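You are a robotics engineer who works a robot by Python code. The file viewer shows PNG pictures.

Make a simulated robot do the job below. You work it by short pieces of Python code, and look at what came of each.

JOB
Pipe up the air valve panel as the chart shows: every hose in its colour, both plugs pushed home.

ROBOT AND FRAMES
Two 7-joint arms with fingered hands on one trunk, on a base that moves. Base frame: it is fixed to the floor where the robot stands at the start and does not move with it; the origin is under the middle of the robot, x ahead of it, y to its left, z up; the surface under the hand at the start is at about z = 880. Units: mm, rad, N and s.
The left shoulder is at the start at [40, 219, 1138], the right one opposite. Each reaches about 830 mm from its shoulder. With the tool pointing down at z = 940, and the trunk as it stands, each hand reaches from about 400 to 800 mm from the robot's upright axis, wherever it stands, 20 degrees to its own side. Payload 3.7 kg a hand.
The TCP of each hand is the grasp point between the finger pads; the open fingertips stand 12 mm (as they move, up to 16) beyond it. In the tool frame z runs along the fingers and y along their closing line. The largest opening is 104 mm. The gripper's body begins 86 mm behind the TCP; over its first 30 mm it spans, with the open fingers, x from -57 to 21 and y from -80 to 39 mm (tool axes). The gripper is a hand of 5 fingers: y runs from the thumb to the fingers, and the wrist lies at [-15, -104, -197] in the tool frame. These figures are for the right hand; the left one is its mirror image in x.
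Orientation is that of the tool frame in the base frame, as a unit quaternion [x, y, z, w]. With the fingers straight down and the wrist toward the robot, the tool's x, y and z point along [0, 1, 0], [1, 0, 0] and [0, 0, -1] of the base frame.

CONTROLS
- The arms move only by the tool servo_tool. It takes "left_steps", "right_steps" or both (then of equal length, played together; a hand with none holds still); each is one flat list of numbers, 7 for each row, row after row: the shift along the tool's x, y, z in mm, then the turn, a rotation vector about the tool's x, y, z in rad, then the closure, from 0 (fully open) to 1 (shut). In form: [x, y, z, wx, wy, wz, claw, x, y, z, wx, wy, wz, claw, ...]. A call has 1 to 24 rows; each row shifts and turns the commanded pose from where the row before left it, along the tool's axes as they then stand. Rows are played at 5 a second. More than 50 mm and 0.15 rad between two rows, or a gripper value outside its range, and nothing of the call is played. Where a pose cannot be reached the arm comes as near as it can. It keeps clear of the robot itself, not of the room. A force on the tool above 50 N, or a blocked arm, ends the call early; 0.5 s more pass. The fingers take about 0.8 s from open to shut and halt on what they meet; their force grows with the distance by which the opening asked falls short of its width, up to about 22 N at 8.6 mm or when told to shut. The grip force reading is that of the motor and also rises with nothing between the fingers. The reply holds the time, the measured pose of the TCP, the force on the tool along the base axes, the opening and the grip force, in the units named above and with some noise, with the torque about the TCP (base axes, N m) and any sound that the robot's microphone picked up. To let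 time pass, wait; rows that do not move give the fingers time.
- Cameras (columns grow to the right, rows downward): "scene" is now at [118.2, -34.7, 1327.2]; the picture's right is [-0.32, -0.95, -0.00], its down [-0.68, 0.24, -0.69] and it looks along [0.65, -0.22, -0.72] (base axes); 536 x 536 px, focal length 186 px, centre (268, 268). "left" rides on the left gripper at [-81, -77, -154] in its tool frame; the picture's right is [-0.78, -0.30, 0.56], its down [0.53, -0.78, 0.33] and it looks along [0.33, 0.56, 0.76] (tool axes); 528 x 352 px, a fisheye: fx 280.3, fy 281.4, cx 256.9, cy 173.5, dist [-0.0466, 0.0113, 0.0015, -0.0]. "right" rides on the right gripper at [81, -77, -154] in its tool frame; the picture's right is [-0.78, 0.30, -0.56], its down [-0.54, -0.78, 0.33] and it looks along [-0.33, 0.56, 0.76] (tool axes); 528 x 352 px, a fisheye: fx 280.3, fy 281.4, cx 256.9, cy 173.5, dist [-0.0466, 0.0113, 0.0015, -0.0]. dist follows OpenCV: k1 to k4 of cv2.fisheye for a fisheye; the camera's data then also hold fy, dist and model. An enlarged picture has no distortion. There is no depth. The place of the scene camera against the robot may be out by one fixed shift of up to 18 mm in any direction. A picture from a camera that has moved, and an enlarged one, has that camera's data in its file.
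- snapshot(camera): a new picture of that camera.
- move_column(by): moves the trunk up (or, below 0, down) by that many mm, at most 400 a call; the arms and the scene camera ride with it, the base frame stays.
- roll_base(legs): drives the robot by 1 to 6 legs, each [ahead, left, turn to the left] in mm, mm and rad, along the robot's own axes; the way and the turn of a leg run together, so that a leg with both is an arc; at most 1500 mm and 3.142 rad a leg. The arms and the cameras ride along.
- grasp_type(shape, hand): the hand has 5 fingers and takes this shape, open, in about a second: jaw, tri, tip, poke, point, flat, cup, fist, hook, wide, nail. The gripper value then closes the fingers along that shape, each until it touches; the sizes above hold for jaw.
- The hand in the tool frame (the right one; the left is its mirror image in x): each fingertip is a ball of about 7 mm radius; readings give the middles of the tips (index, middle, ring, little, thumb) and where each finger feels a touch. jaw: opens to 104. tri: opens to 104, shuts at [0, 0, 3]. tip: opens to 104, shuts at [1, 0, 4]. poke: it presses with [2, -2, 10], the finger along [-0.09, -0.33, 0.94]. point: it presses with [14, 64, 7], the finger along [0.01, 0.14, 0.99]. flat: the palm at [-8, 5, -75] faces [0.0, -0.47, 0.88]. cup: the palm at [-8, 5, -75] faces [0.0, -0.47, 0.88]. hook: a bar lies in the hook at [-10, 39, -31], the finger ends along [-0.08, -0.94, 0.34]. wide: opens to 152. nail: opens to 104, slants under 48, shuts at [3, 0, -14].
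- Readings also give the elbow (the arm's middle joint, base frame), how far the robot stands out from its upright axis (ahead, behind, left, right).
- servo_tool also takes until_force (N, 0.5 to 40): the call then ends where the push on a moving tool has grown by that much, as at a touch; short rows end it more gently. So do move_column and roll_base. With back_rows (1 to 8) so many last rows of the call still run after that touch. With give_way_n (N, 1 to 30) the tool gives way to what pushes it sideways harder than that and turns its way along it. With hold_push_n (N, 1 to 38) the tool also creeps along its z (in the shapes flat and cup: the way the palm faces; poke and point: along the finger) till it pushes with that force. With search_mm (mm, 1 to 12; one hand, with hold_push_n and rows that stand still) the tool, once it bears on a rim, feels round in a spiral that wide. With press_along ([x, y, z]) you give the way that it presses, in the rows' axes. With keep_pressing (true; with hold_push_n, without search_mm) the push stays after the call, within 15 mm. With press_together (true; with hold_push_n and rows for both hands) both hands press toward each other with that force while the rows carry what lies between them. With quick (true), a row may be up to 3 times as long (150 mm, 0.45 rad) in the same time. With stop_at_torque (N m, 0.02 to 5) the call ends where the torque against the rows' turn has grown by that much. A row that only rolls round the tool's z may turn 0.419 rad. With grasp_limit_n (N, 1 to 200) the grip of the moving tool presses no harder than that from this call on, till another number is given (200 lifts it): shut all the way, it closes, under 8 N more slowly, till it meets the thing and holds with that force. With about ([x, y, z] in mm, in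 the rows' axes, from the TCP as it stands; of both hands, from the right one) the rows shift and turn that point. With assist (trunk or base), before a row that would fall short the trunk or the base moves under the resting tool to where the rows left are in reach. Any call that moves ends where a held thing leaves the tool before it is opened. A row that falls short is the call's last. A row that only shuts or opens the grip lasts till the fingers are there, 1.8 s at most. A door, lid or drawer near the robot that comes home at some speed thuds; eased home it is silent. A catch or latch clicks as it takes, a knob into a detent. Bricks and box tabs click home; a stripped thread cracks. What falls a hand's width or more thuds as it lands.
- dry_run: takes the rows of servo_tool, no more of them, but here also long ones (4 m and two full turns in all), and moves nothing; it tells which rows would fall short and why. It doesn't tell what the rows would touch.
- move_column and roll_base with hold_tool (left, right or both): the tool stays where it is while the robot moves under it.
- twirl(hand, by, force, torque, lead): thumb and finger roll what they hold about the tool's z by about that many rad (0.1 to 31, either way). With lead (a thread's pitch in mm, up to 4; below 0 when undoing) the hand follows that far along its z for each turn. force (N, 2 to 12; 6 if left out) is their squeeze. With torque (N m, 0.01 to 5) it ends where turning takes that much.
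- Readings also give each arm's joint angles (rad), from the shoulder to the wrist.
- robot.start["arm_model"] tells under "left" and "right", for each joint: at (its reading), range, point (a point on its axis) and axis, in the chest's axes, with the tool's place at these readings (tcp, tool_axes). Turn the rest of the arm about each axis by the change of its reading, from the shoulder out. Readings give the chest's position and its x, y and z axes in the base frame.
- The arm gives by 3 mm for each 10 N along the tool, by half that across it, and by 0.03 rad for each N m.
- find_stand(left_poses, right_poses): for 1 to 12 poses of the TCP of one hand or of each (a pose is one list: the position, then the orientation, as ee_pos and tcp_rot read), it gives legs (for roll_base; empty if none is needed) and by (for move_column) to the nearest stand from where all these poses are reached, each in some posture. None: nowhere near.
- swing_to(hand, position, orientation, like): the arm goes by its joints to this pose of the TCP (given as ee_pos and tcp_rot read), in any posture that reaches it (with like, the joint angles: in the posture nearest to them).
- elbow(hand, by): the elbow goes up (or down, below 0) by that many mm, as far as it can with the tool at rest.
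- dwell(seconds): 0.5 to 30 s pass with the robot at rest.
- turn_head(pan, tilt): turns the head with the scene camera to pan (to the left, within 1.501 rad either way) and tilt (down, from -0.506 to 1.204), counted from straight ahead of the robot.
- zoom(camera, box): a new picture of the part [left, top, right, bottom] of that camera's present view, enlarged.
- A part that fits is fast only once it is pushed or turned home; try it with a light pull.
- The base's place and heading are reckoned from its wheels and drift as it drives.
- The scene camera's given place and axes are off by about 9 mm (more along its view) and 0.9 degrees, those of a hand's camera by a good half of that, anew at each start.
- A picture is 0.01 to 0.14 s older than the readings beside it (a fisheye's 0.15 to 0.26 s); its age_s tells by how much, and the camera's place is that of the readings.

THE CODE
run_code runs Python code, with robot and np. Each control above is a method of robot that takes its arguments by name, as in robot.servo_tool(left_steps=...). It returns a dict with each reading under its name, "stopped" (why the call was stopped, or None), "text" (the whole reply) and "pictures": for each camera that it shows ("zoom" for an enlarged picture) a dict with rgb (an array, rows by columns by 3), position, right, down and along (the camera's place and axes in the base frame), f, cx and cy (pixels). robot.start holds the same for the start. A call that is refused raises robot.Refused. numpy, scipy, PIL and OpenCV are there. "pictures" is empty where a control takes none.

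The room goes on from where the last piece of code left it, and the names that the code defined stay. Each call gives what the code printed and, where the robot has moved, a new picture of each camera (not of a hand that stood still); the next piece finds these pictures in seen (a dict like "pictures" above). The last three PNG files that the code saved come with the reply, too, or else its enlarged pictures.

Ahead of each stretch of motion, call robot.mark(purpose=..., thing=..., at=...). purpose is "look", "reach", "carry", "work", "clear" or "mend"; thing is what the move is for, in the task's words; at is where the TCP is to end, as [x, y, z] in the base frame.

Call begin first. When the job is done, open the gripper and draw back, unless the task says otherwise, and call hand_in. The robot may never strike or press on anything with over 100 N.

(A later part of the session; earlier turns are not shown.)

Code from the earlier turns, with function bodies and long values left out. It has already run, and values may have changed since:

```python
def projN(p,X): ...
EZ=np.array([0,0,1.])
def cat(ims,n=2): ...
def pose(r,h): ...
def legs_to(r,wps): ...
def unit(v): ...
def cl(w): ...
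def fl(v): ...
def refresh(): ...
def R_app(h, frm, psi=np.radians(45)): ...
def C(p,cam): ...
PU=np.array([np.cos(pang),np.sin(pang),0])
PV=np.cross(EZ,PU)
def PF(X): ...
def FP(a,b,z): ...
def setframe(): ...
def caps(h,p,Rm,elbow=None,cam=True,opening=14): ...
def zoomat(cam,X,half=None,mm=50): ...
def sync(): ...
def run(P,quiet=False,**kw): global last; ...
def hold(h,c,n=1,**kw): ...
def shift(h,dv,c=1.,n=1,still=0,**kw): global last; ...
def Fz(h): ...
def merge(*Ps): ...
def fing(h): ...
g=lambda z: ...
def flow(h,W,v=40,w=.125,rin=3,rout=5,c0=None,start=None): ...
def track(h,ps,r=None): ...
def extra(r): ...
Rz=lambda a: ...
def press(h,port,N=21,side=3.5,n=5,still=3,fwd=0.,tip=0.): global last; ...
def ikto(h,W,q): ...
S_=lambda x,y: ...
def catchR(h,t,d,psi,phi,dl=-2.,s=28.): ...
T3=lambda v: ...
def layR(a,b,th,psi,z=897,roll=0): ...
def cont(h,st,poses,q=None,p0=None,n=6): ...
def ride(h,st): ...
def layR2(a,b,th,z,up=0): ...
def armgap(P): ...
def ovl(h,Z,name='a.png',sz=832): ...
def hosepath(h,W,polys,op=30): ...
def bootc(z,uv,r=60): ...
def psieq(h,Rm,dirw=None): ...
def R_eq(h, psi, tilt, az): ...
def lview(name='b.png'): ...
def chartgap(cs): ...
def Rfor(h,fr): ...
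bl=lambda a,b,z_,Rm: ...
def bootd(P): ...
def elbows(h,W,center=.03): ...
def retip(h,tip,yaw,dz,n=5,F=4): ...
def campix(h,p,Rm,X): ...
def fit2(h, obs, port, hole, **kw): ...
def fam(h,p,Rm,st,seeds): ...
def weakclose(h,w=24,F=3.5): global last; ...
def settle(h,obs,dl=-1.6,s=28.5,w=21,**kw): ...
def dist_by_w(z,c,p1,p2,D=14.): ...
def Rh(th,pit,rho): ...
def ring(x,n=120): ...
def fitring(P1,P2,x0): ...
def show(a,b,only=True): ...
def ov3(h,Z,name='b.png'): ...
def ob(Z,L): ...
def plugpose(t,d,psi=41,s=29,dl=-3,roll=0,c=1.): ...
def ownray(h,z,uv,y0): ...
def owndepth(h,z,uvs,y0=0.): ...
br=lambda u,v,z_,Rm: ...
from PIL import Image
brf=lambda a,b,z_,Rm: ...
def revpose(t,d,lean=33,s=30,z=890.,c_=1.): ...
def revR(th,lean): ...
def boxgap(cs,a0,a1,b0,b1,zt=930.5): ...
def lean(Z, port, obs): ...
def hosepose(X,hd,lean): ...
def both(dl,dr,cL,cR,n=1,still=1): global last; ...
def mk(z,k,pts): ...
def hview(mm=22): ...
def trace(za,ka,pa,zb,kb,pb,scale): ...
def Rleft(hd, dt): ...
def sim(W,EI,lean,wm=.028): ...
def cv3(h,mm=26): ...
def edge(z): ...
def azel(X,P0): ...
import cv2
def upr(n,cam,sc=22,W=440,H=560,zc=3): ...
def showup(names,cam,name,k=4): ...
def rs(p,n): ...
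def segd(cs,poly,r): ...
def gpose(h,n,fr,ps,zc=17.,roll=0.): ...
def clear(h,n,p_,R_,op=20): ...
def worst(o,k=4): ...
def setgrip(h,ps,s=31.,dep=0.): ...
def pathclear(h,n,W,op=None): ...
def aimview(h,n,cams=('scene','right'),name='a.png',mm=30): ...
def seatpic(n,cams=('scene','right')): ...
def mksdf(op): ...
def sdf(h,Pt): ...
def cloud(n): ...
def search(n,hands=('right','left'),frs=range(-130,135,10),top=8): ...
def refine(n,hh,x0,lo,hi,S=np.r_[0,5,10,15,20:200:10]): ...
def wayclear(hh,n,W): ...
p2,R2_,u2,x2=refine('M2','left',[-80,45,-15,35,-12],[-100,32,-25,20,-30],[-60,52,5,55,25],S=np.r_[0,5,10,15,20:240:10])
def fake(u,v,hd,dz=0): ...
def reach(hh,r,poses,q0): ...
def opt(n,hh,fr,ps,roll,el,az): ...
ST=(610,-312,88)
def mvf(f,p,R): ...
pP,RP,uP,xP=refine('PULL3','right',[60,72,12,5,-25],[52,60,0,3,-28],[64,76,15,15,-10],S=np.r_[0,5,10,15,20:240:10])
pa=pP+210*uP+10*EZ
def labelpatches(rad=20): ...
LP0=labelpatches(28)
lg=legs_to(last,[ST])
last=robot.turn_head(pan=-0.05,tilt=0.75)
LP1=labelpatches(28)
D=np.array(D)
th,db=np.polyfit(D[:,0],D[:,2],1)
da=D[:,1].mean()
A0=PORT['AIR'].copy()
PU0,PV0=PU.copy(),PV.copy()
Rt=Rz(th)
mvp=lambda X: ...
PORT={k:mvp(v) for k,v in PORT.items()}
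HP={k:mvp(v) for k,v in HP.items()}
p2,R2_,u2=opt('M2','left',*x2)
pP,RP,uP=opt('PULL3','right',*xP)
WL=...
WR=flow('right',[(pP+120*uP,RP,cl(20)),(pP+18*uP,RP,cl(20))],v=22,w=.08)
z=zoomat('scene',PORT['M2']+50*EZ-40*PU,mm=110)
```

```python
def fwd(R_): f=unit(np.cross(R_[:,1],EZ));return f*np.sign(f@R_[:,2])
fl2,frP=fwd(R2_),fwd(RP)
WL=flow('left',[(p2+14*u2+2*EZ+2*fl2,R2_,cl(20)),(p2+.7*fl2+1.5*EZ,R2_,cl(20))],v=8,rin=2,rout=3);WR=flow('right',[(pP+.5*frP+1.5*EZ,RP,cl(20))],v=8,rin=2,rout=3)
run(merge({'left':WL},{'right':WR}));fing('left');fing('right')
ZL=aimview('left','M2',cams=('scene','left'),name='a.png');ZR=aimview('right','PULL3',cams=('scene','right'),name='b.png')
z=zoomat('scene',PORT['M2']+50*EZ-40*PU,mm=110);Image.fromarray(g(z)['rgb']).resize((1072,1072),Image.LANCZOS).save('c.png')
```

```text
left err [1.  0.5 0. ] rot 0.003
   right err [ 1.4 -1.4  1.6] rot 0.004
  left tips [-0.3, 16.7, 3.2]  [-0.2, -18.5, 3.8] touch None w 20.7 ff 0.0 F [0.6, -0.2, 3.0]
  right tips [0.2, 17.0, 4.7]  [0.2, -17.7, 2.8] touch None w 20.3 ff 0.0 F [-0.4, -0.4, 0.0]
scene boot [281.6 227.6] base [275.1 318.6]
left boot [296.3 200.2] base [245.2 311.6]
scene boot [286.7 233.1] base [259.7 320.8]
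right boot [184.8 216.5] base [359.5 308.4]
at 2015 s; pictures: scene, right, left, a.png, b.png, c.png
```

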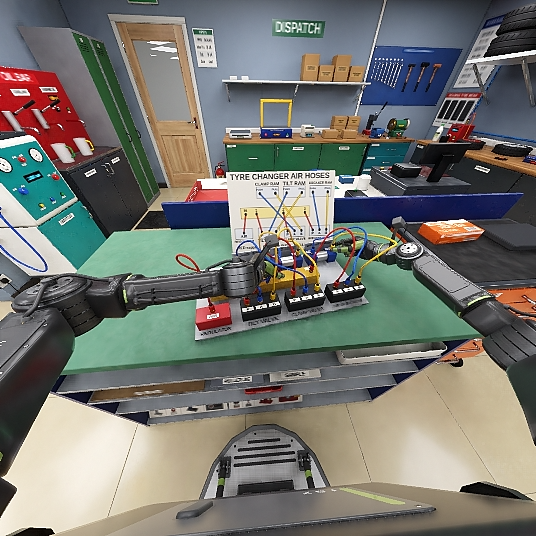

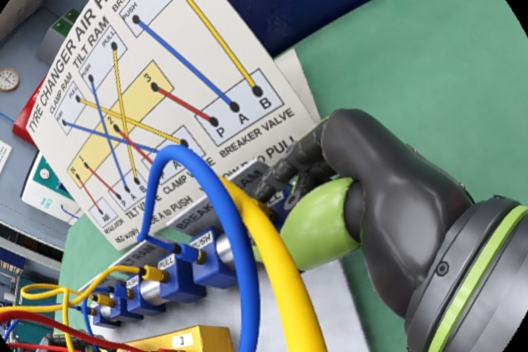

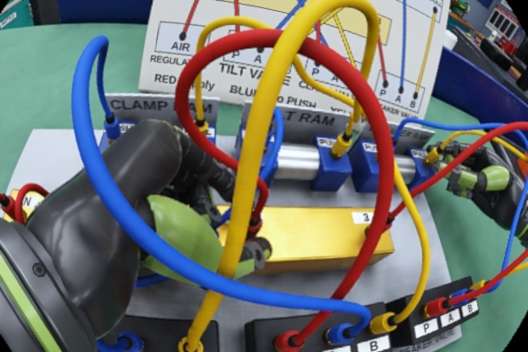

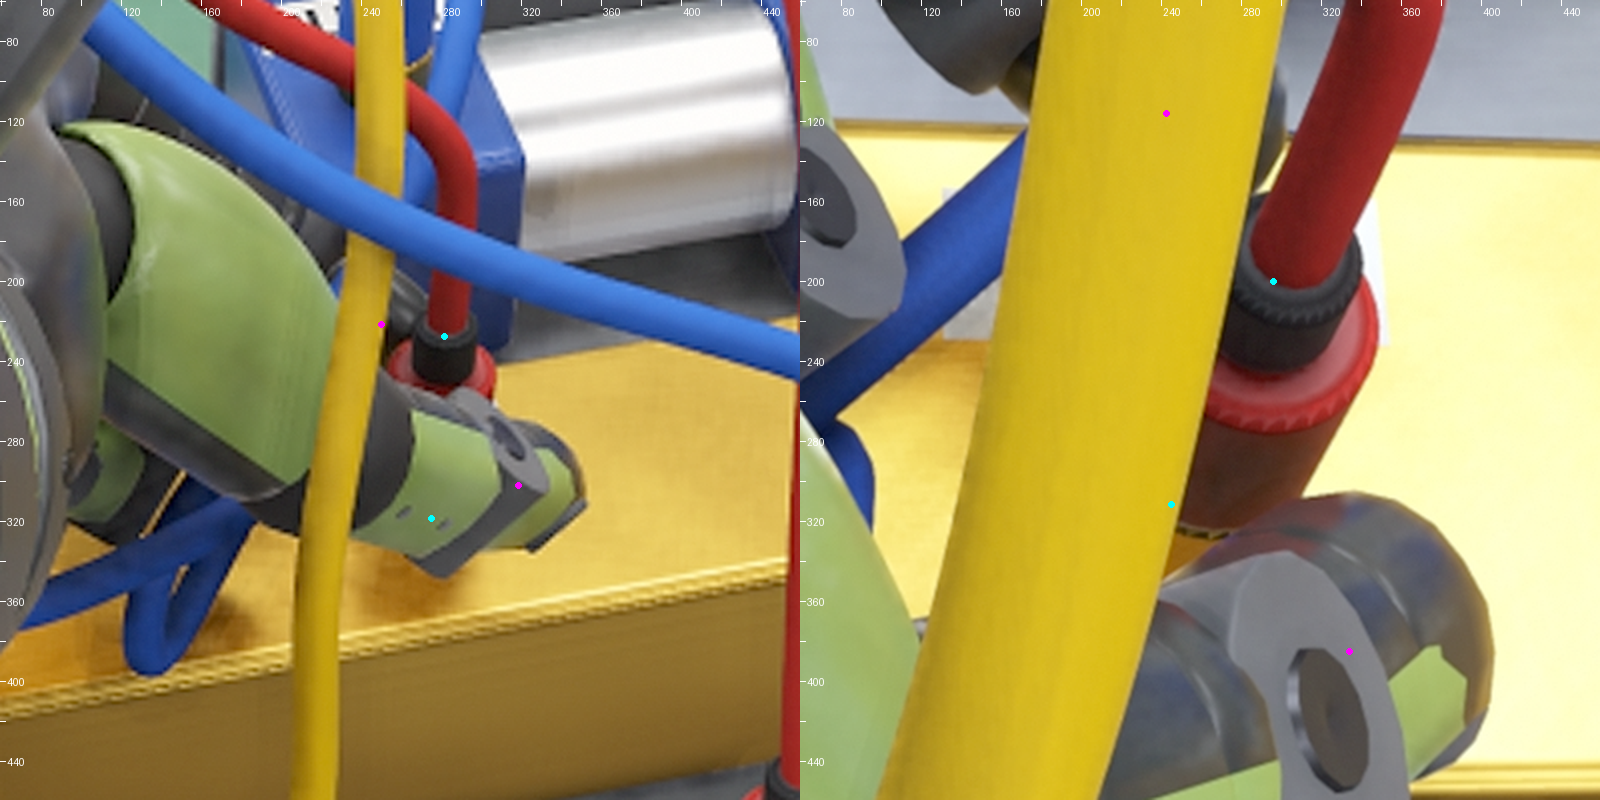

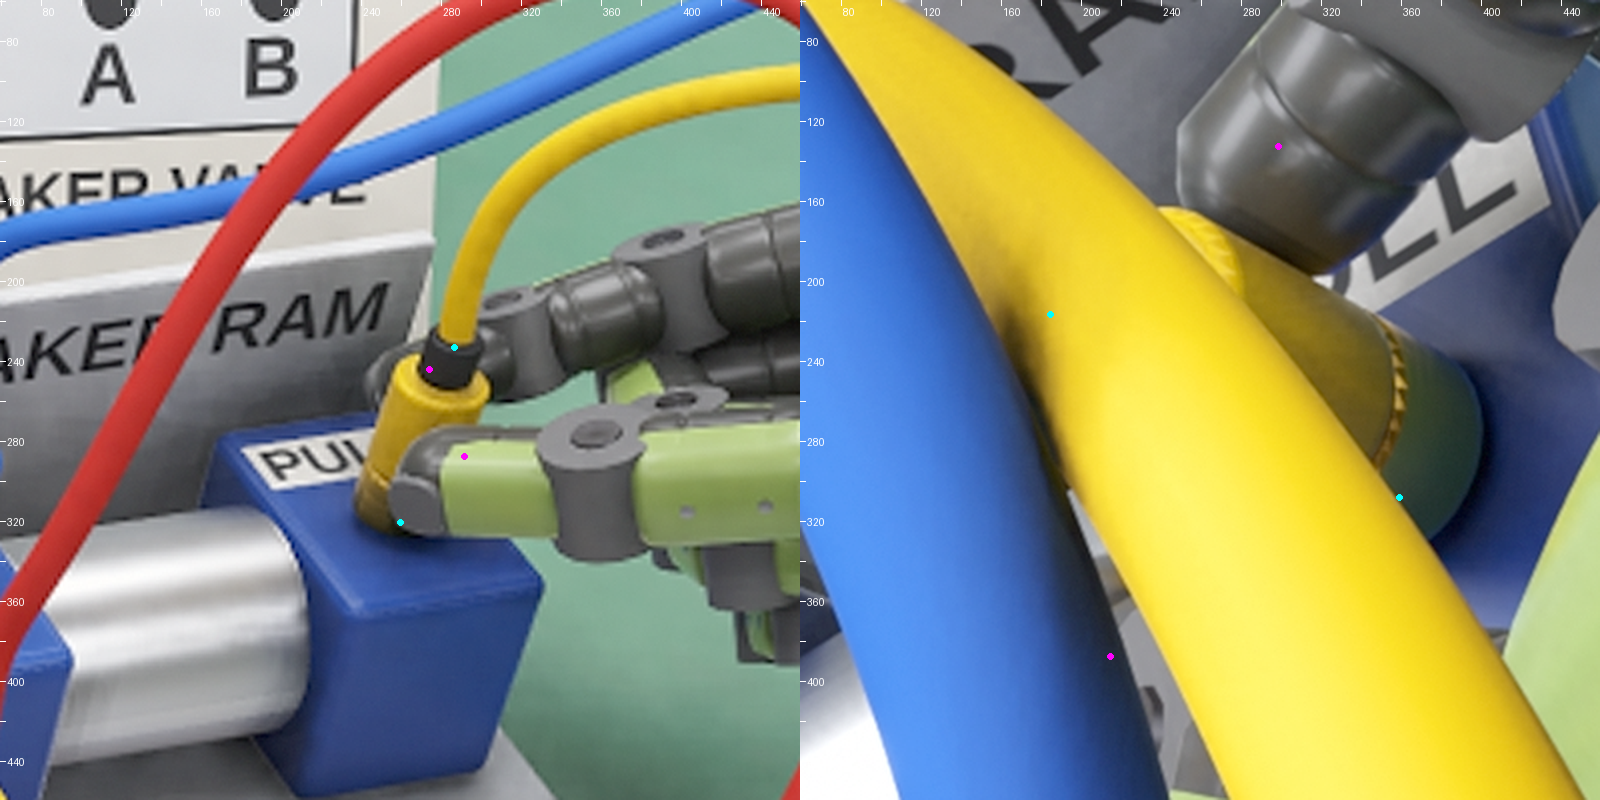

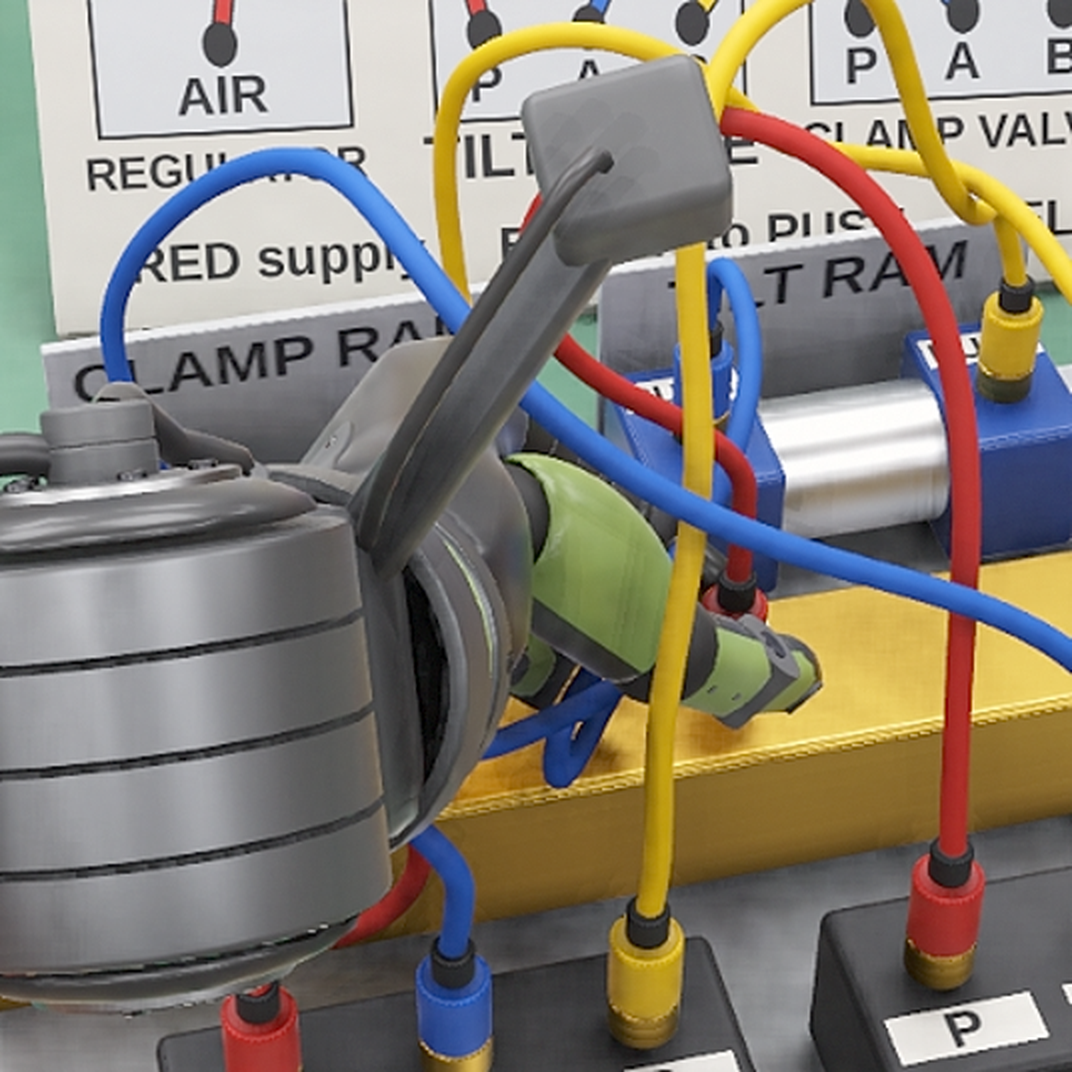

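```python
S0=seatpic('PULL3',('scene','left'))
robot.mark(purpose='work',thing='press the plugs in manifold port 2 and BREAKER RAM PULL fully home',at=fl(p2))
both(.3*fl2,-1.5*PU+1.2*PV-1.0*EZ,cl(20),cl(20),n=1,still=0)
both(np.zeros(3),np.zeros(3),1.,1.,n=1,still=1)
fing('left');fing('right')
S1=seatpic('PULL3',('scene','left'))+seatpic('M2',('scene',));cat(S0+S1,3).save('a.png')
```

```text
[]
1.5 0.3
[]
1.42 -0.14
  left tips [-1.3, 10.0, 3.4]  [0.0, -12.0, 3.5] touch [[-0.4, 6.5, 2.5], None, None, None, [0.3, -6.7, 2.0]] w 6.8 ff 22.0 F [0.7, 1.5, 1.2]
  right tips [0.9, 12.3, 4.1]  [0.3, -9.8, 2.5] touch [[-0.4, 8.0, 3.3], None, None, None, [0.7, -6.6, 1.3]] w 9.2 ff 21.8 F [0.3, 3.1, -0.7]
at 2017 s; pictures: scene, right, left, a.png
```

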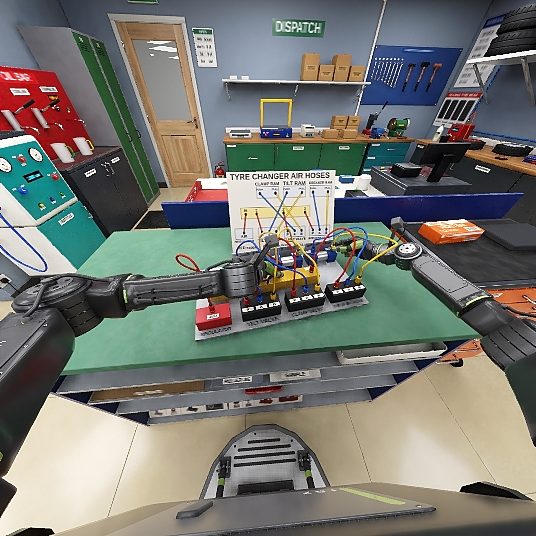

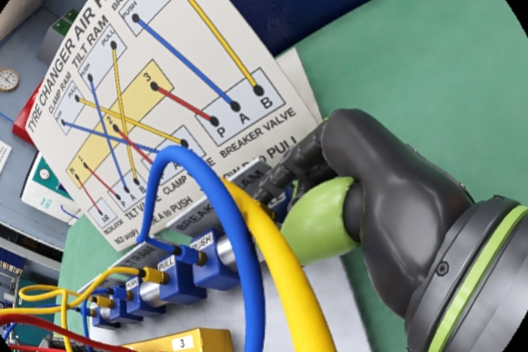

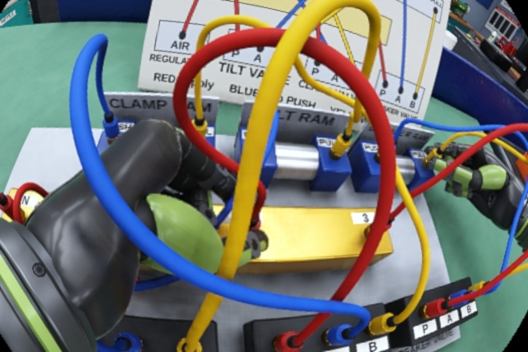

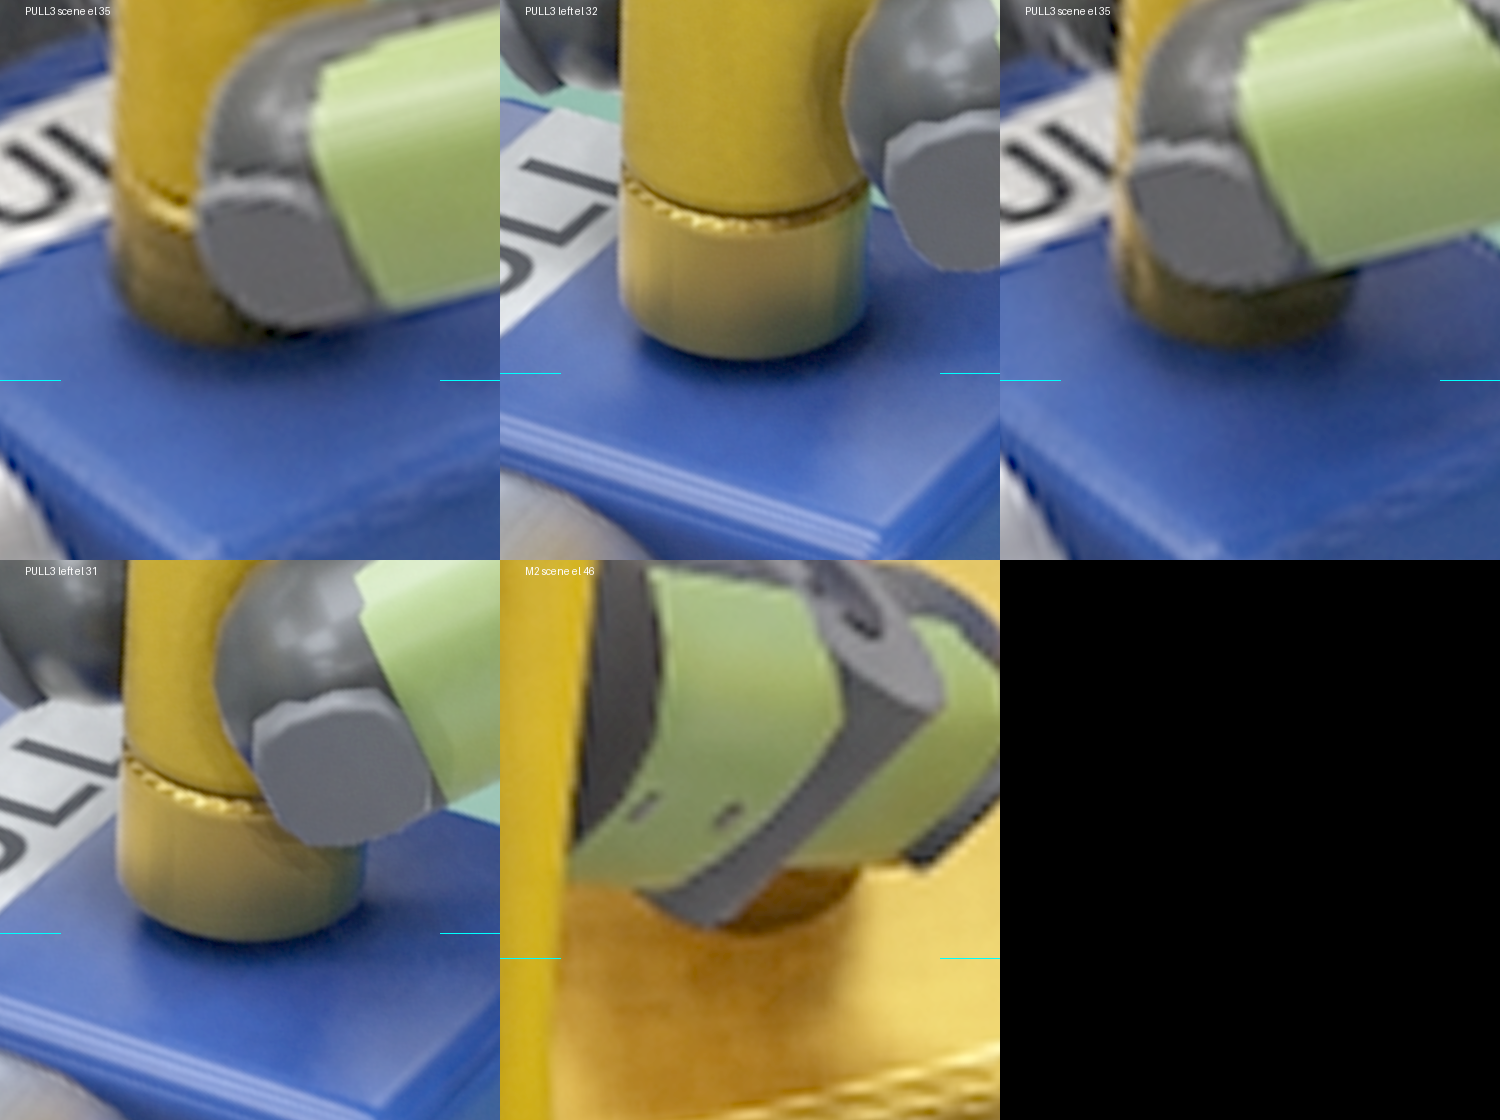

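```python
setgrip('right',xP[1]);setgrip('left',x2[1])
print(press('right','PULL3',N=20,side=-1.5,n=3,still=4))
S2=seatpic('PULL3',('scene','left'))
shift('right',Fz('right')*.85*EZ,n=3,still=1);print(Fz('right'))
hold('right',cl(20),2);fing('right');fing('left')
S3=seatpic('PULL3',('scene','left'));cat([S0[0],S2[0],S3[0],S0[1],S2[1],S3[1]],3).save('a.png')
```

```text
>> []
   right PULL3 pin [ -3.4  -2.3 -17.1] tilt -6.2 -10.5 F [-0.3  1.4 18.5]
  right tips [2.0, 10.0, 4.0]  [3.4, -12.3, 1.6] touch [[1.2, 7.3, 2.5], None, None, None, [4.1, -7.4, 0.8]] w 9.2 ff 21.9 F [-0.2, 1.4, 18.5]
False
4.1
  right tips [0.9, 17.2, 3.2]  [0.0, -16.5, 3.7] touch None w 19.5 ff 0.0 F [0.1, 0.2, -0.6]
  left tips [-1.3, 10.0, 3.4]  [0.0, -12.0, 3.5] touch [[-0.4, 5.5, 3.2], None, None, None, [-0.3, -6.5, 2.1]] w 6.8 ff 22.2 F [0.1, 0.9, 0.1]
at 2021 s; pictures: scene, right, a.png
```

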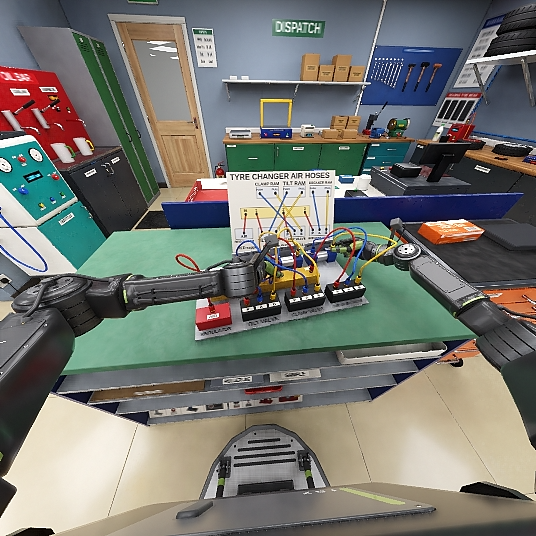

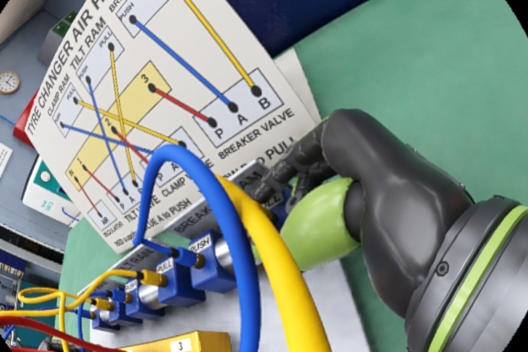

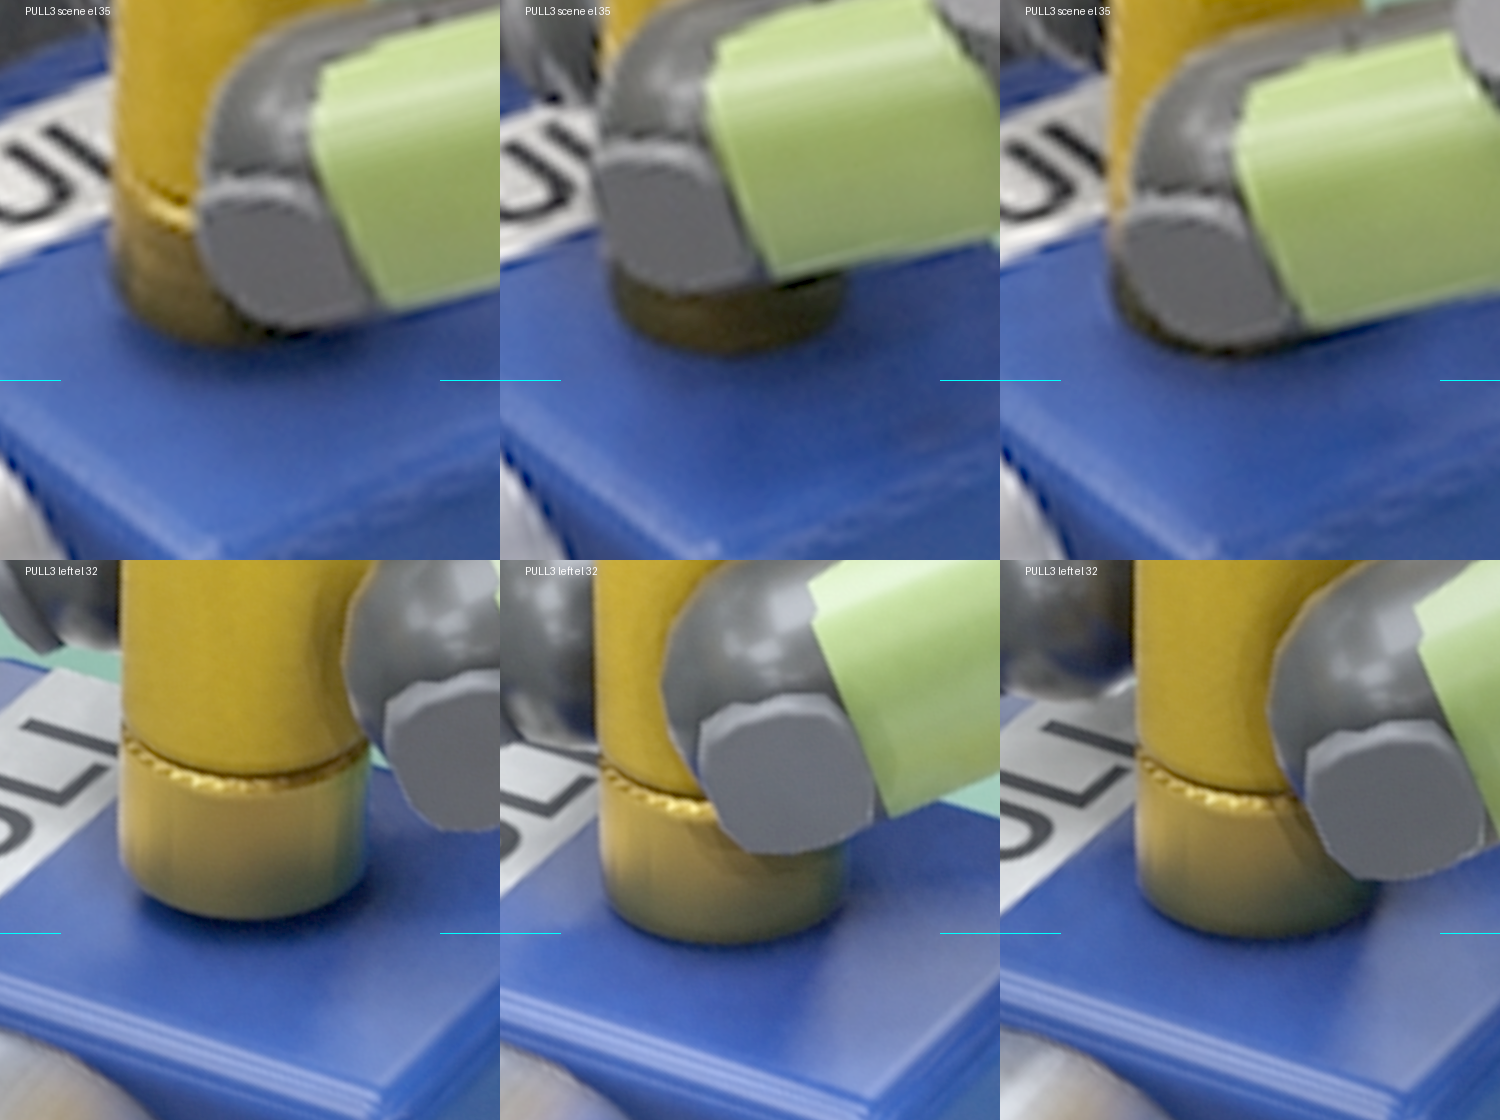

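```python
S1=seatpic('M2',('scene','right'))
print(press('left','M2',N=23,side=0.,n=3,still=4))
S2=seatpic('M2',('scene','right'));cat(S1+S2,2).save('a.png')
```

```text
>> []
   left M2 pin [  3.2   0.8 -14.9] tilt 1.6 -2.7 F [-2.5  0.2 22.4]
  left tips [-1.9, 9.2, 4.4]  [-2.8, -12.0, 2.5] touch [[-1.3, 4.6, 2.7], None, None, None, [-1.8, -8.4, 2.2]] w 7.2 ff 21.8 F [-2.5, 0.3, 22.4]
False
at 2023 s; pictures: scene, left, a.png
```

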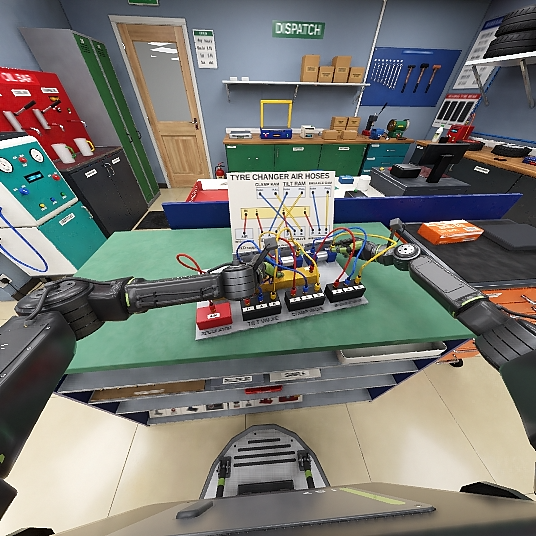

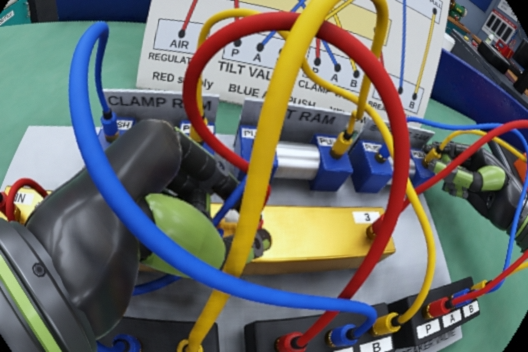

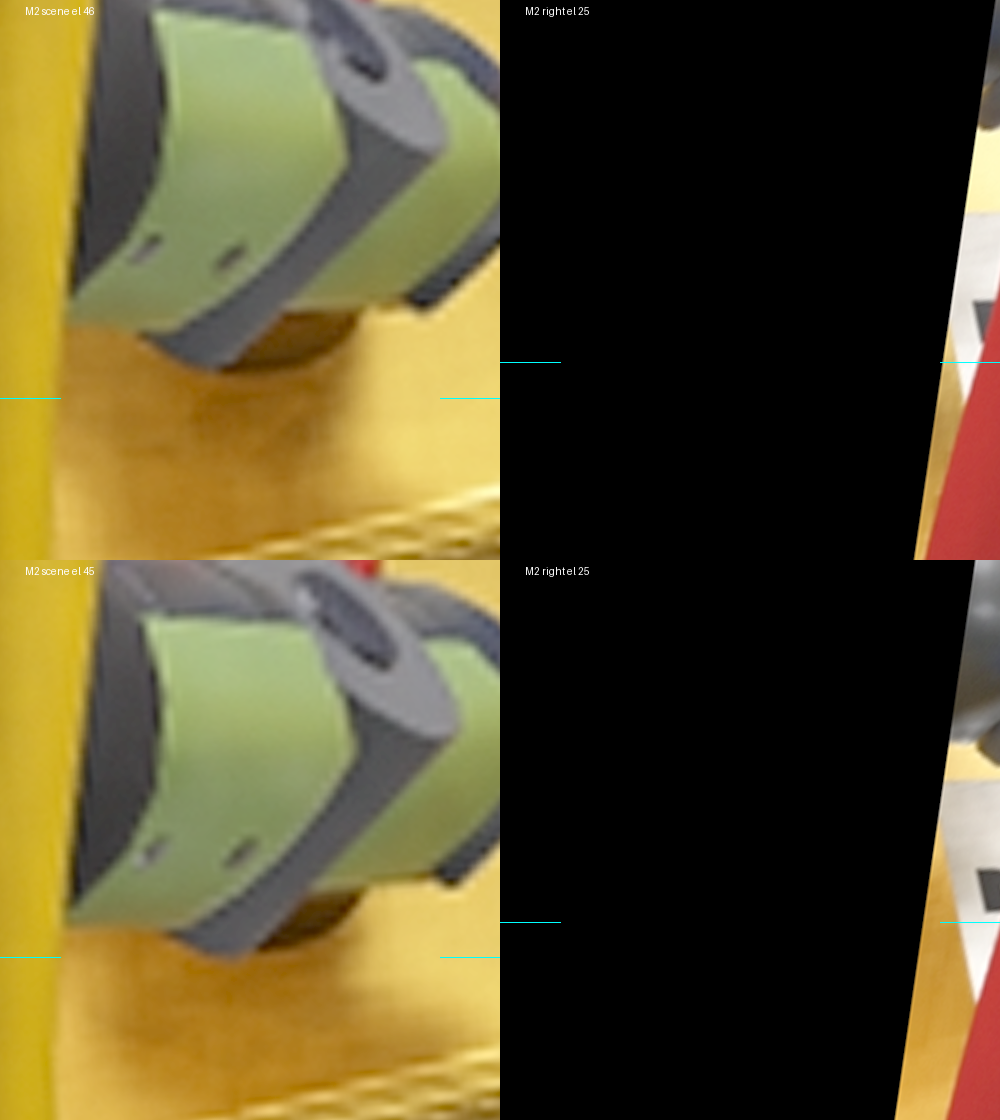

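```python
robot.mark(purpose='clear',thing='plugs in manifold port 2 and BREAKER RAM PULL',at=fl(p2+90*u2))
shift('left',(Fz('left')-2)*.86*EZ-1.5*fl2,n=3,still=1);print(Fz('left'))
hold('left',cl(20),2);fing('left')
WL=flow('left',[(p2+14*u2+4*EZ+2*fl2,R2_,cl(20)),(p2+40*u2+2*EZ,R2_,cl(20)),(p2+90*u2+2*EZ,R2_,cl(20))],v=14,rin=2,rout=3)
WR=flow('right',[(pP+20*uP+3*EZ,RP,cl(20)),(pP+190*uP+6*EZ,RP,cl(20))],v=26,rin=3,rout=3)
run(merge({'left':WL},{'right':WR}));fing('left');fing('right')
z=zoomat('scene',PORT['M2']+50*EZ-20*PU,mm=130);Image.fromarray(g(z)['rgb']).resize((1072,1072),Image.LANCZOS).save('c.png')
showup(['M2','M3','PUSH2','PULL3','A1','B1','A2','B2'],'scene','a.png');showup(['M2','M3','B2','B3','PUSH2','PULL2','PUSH3','PULL3'],'right','b.png')
```

```text
7.1
  left tips [0.3, 18.3, 3.5]  [0.2, -18.1, 3.1] touch None w 22.2 ff 0.0 F [-0.1, -0.3, 0.2]
   left err [-1.  -0.1 -2.4] rot 0.010
   right err [ 0.5 -0.4  1.1] rot 0.006
  left tips [0.8, 17.2, 3.9]  [0.2, -18.1, 3.1] touch None w 21.9 ff 0.1 F [0.2, 1.0, -0.2]
  right tips [0.9, 17.2, 3.2]  [0.0, -16.5, 3.7] touch None w 19.9 ff 0.0 F [0.7, -0.3, 0.0]
at 2028 s; pictures: scene, right, left, c.png, a.png, b.png
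```

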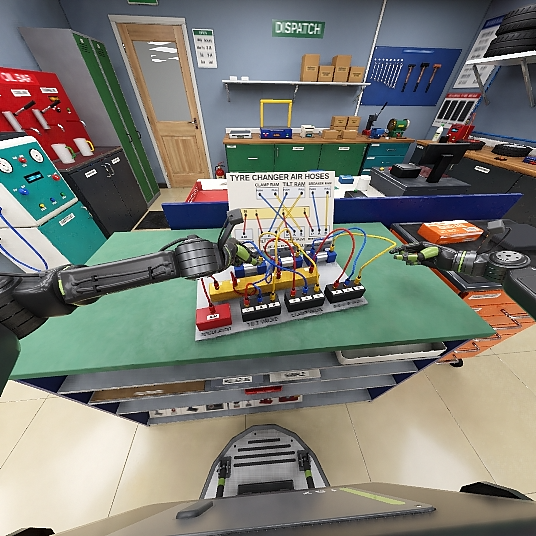

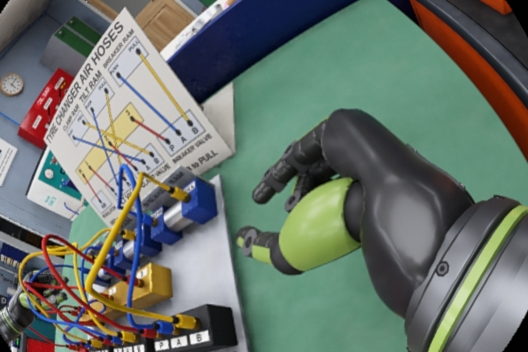

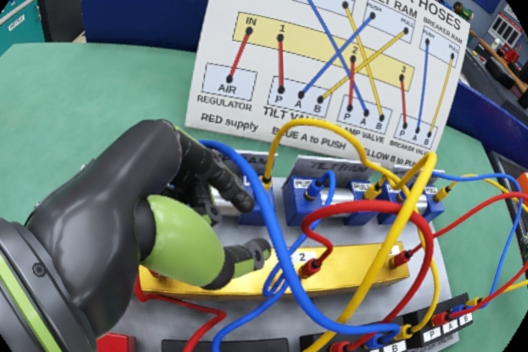

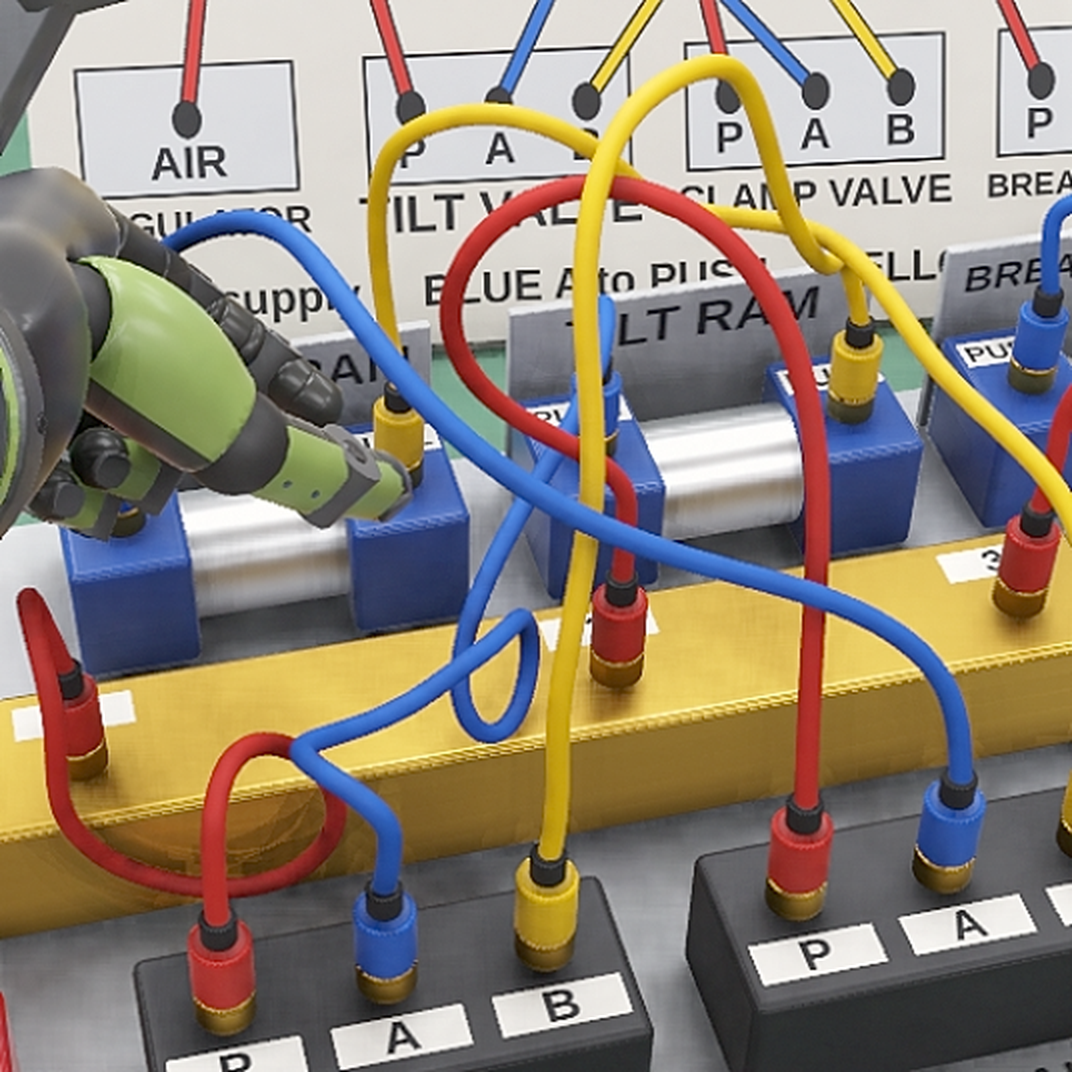

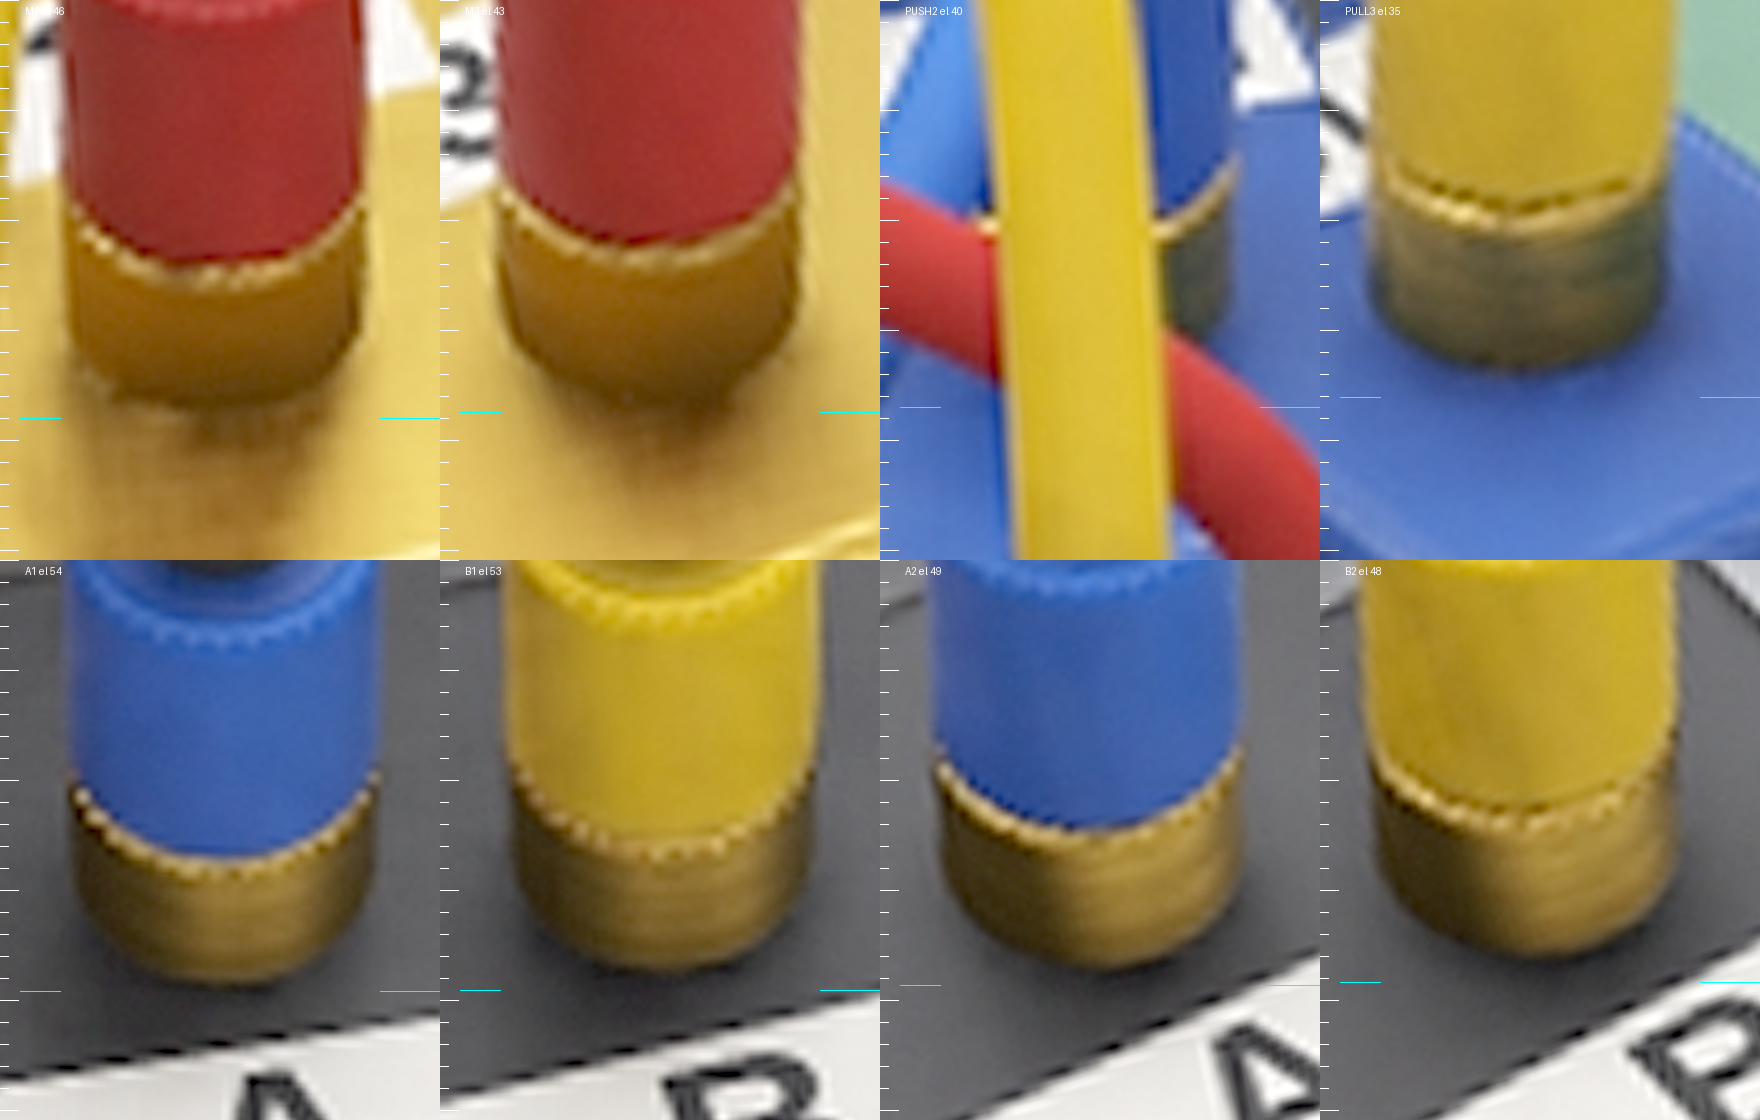

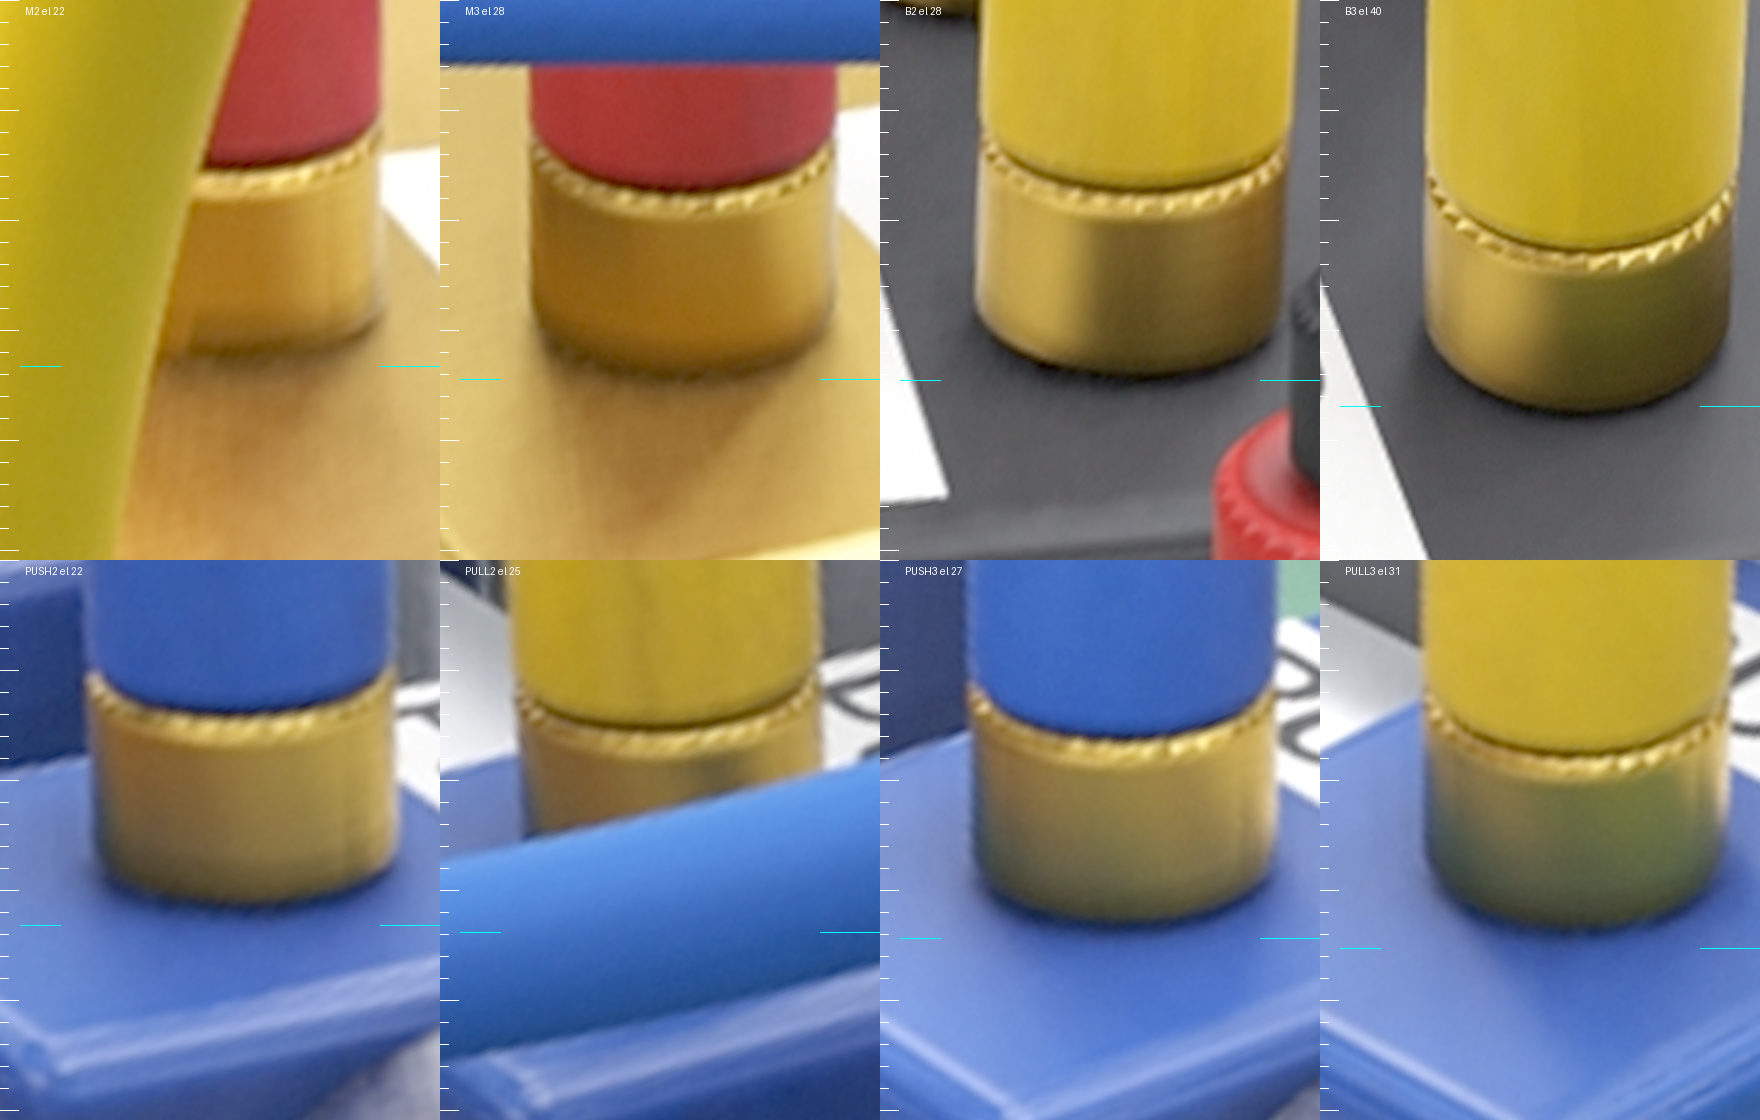

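```python
pB,RB,uB,xB=refine('B2','right',[15,52,0,20,0],[5,45,-2,10,-10],[35,62,2,30,10],S=np.r_[0,5,10,15,20:120:10])
pr,Rr=pose(last,'right');pl,Rl=pose(last,'left')
WR=flow('right',[(FP(560,-90,1000),R_app('right',42,np.radians(64)),cl(20)),(FP(420,-130,995),R_app('right',26,np.radians(56)),cl(20)),(pB+65*uB,RB,cl(20)),(pB+14*uB,RB,cl(20))],v=34,w=.09)
wayclear('right','B2',WR);track('right',WR)
plE=FP(-130,50,1130);RlE=R_app('left',-72,np.radians(47))
WL=flow('left',[(p2+185*u2+12*EZ,R2_,cl(20)),(FP(-40,105,1165),R2_,cl(20)),(plE,RlE,0.)],v=30,w=.08);wayclear('left','M2',WL);track('left',WL)
cs=caps('left',plE,RlE,opening=104);print('R0 gap',segd(cs,HP['R0'],3).min())
print(armgap(merge({'left':WL},{'right':WR})))
```

```text
B2 right [16. 62.  2. 14.  0.] Y2 -8 A2 -8
  pen A1-53 A1-53 A1-53 A1-53 A1-53 A1-53 A1-53 A1-53 A1-53 A1-53 A1-53 A1-53 A1-53 A1-53 V3-39 V2-24 V2-17 Y2-13 Y2-11
  track right end [ 0.55  0.85 -1.12  2.42  2.83  1.67 -0.46] min margin 0.03 maxerr 125.1 elbow over table z 9999
  pen U2-6 U2-2 U2+1 U2-14 R0-29 R0-43 A1-53 A1-53 A1-53 A1-53 A1-53 A1-53 A1-53 A1-53 A1-53 A1-53
  track left end [ 1.47  1.57 -1.16  2.33  1.25 -0.93  1.69] min margin 0.18 maxerr 0.0 elbow over table z 1123
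R0 gap 84.07241998110729
[422, 432, 449, 470, 491, 510, 525, 529, 524, 514, 505, 489, 464, 435, 415, 403, 395, 391, 390]
at 2028 s; pictures: none, as the robot has not moved
```

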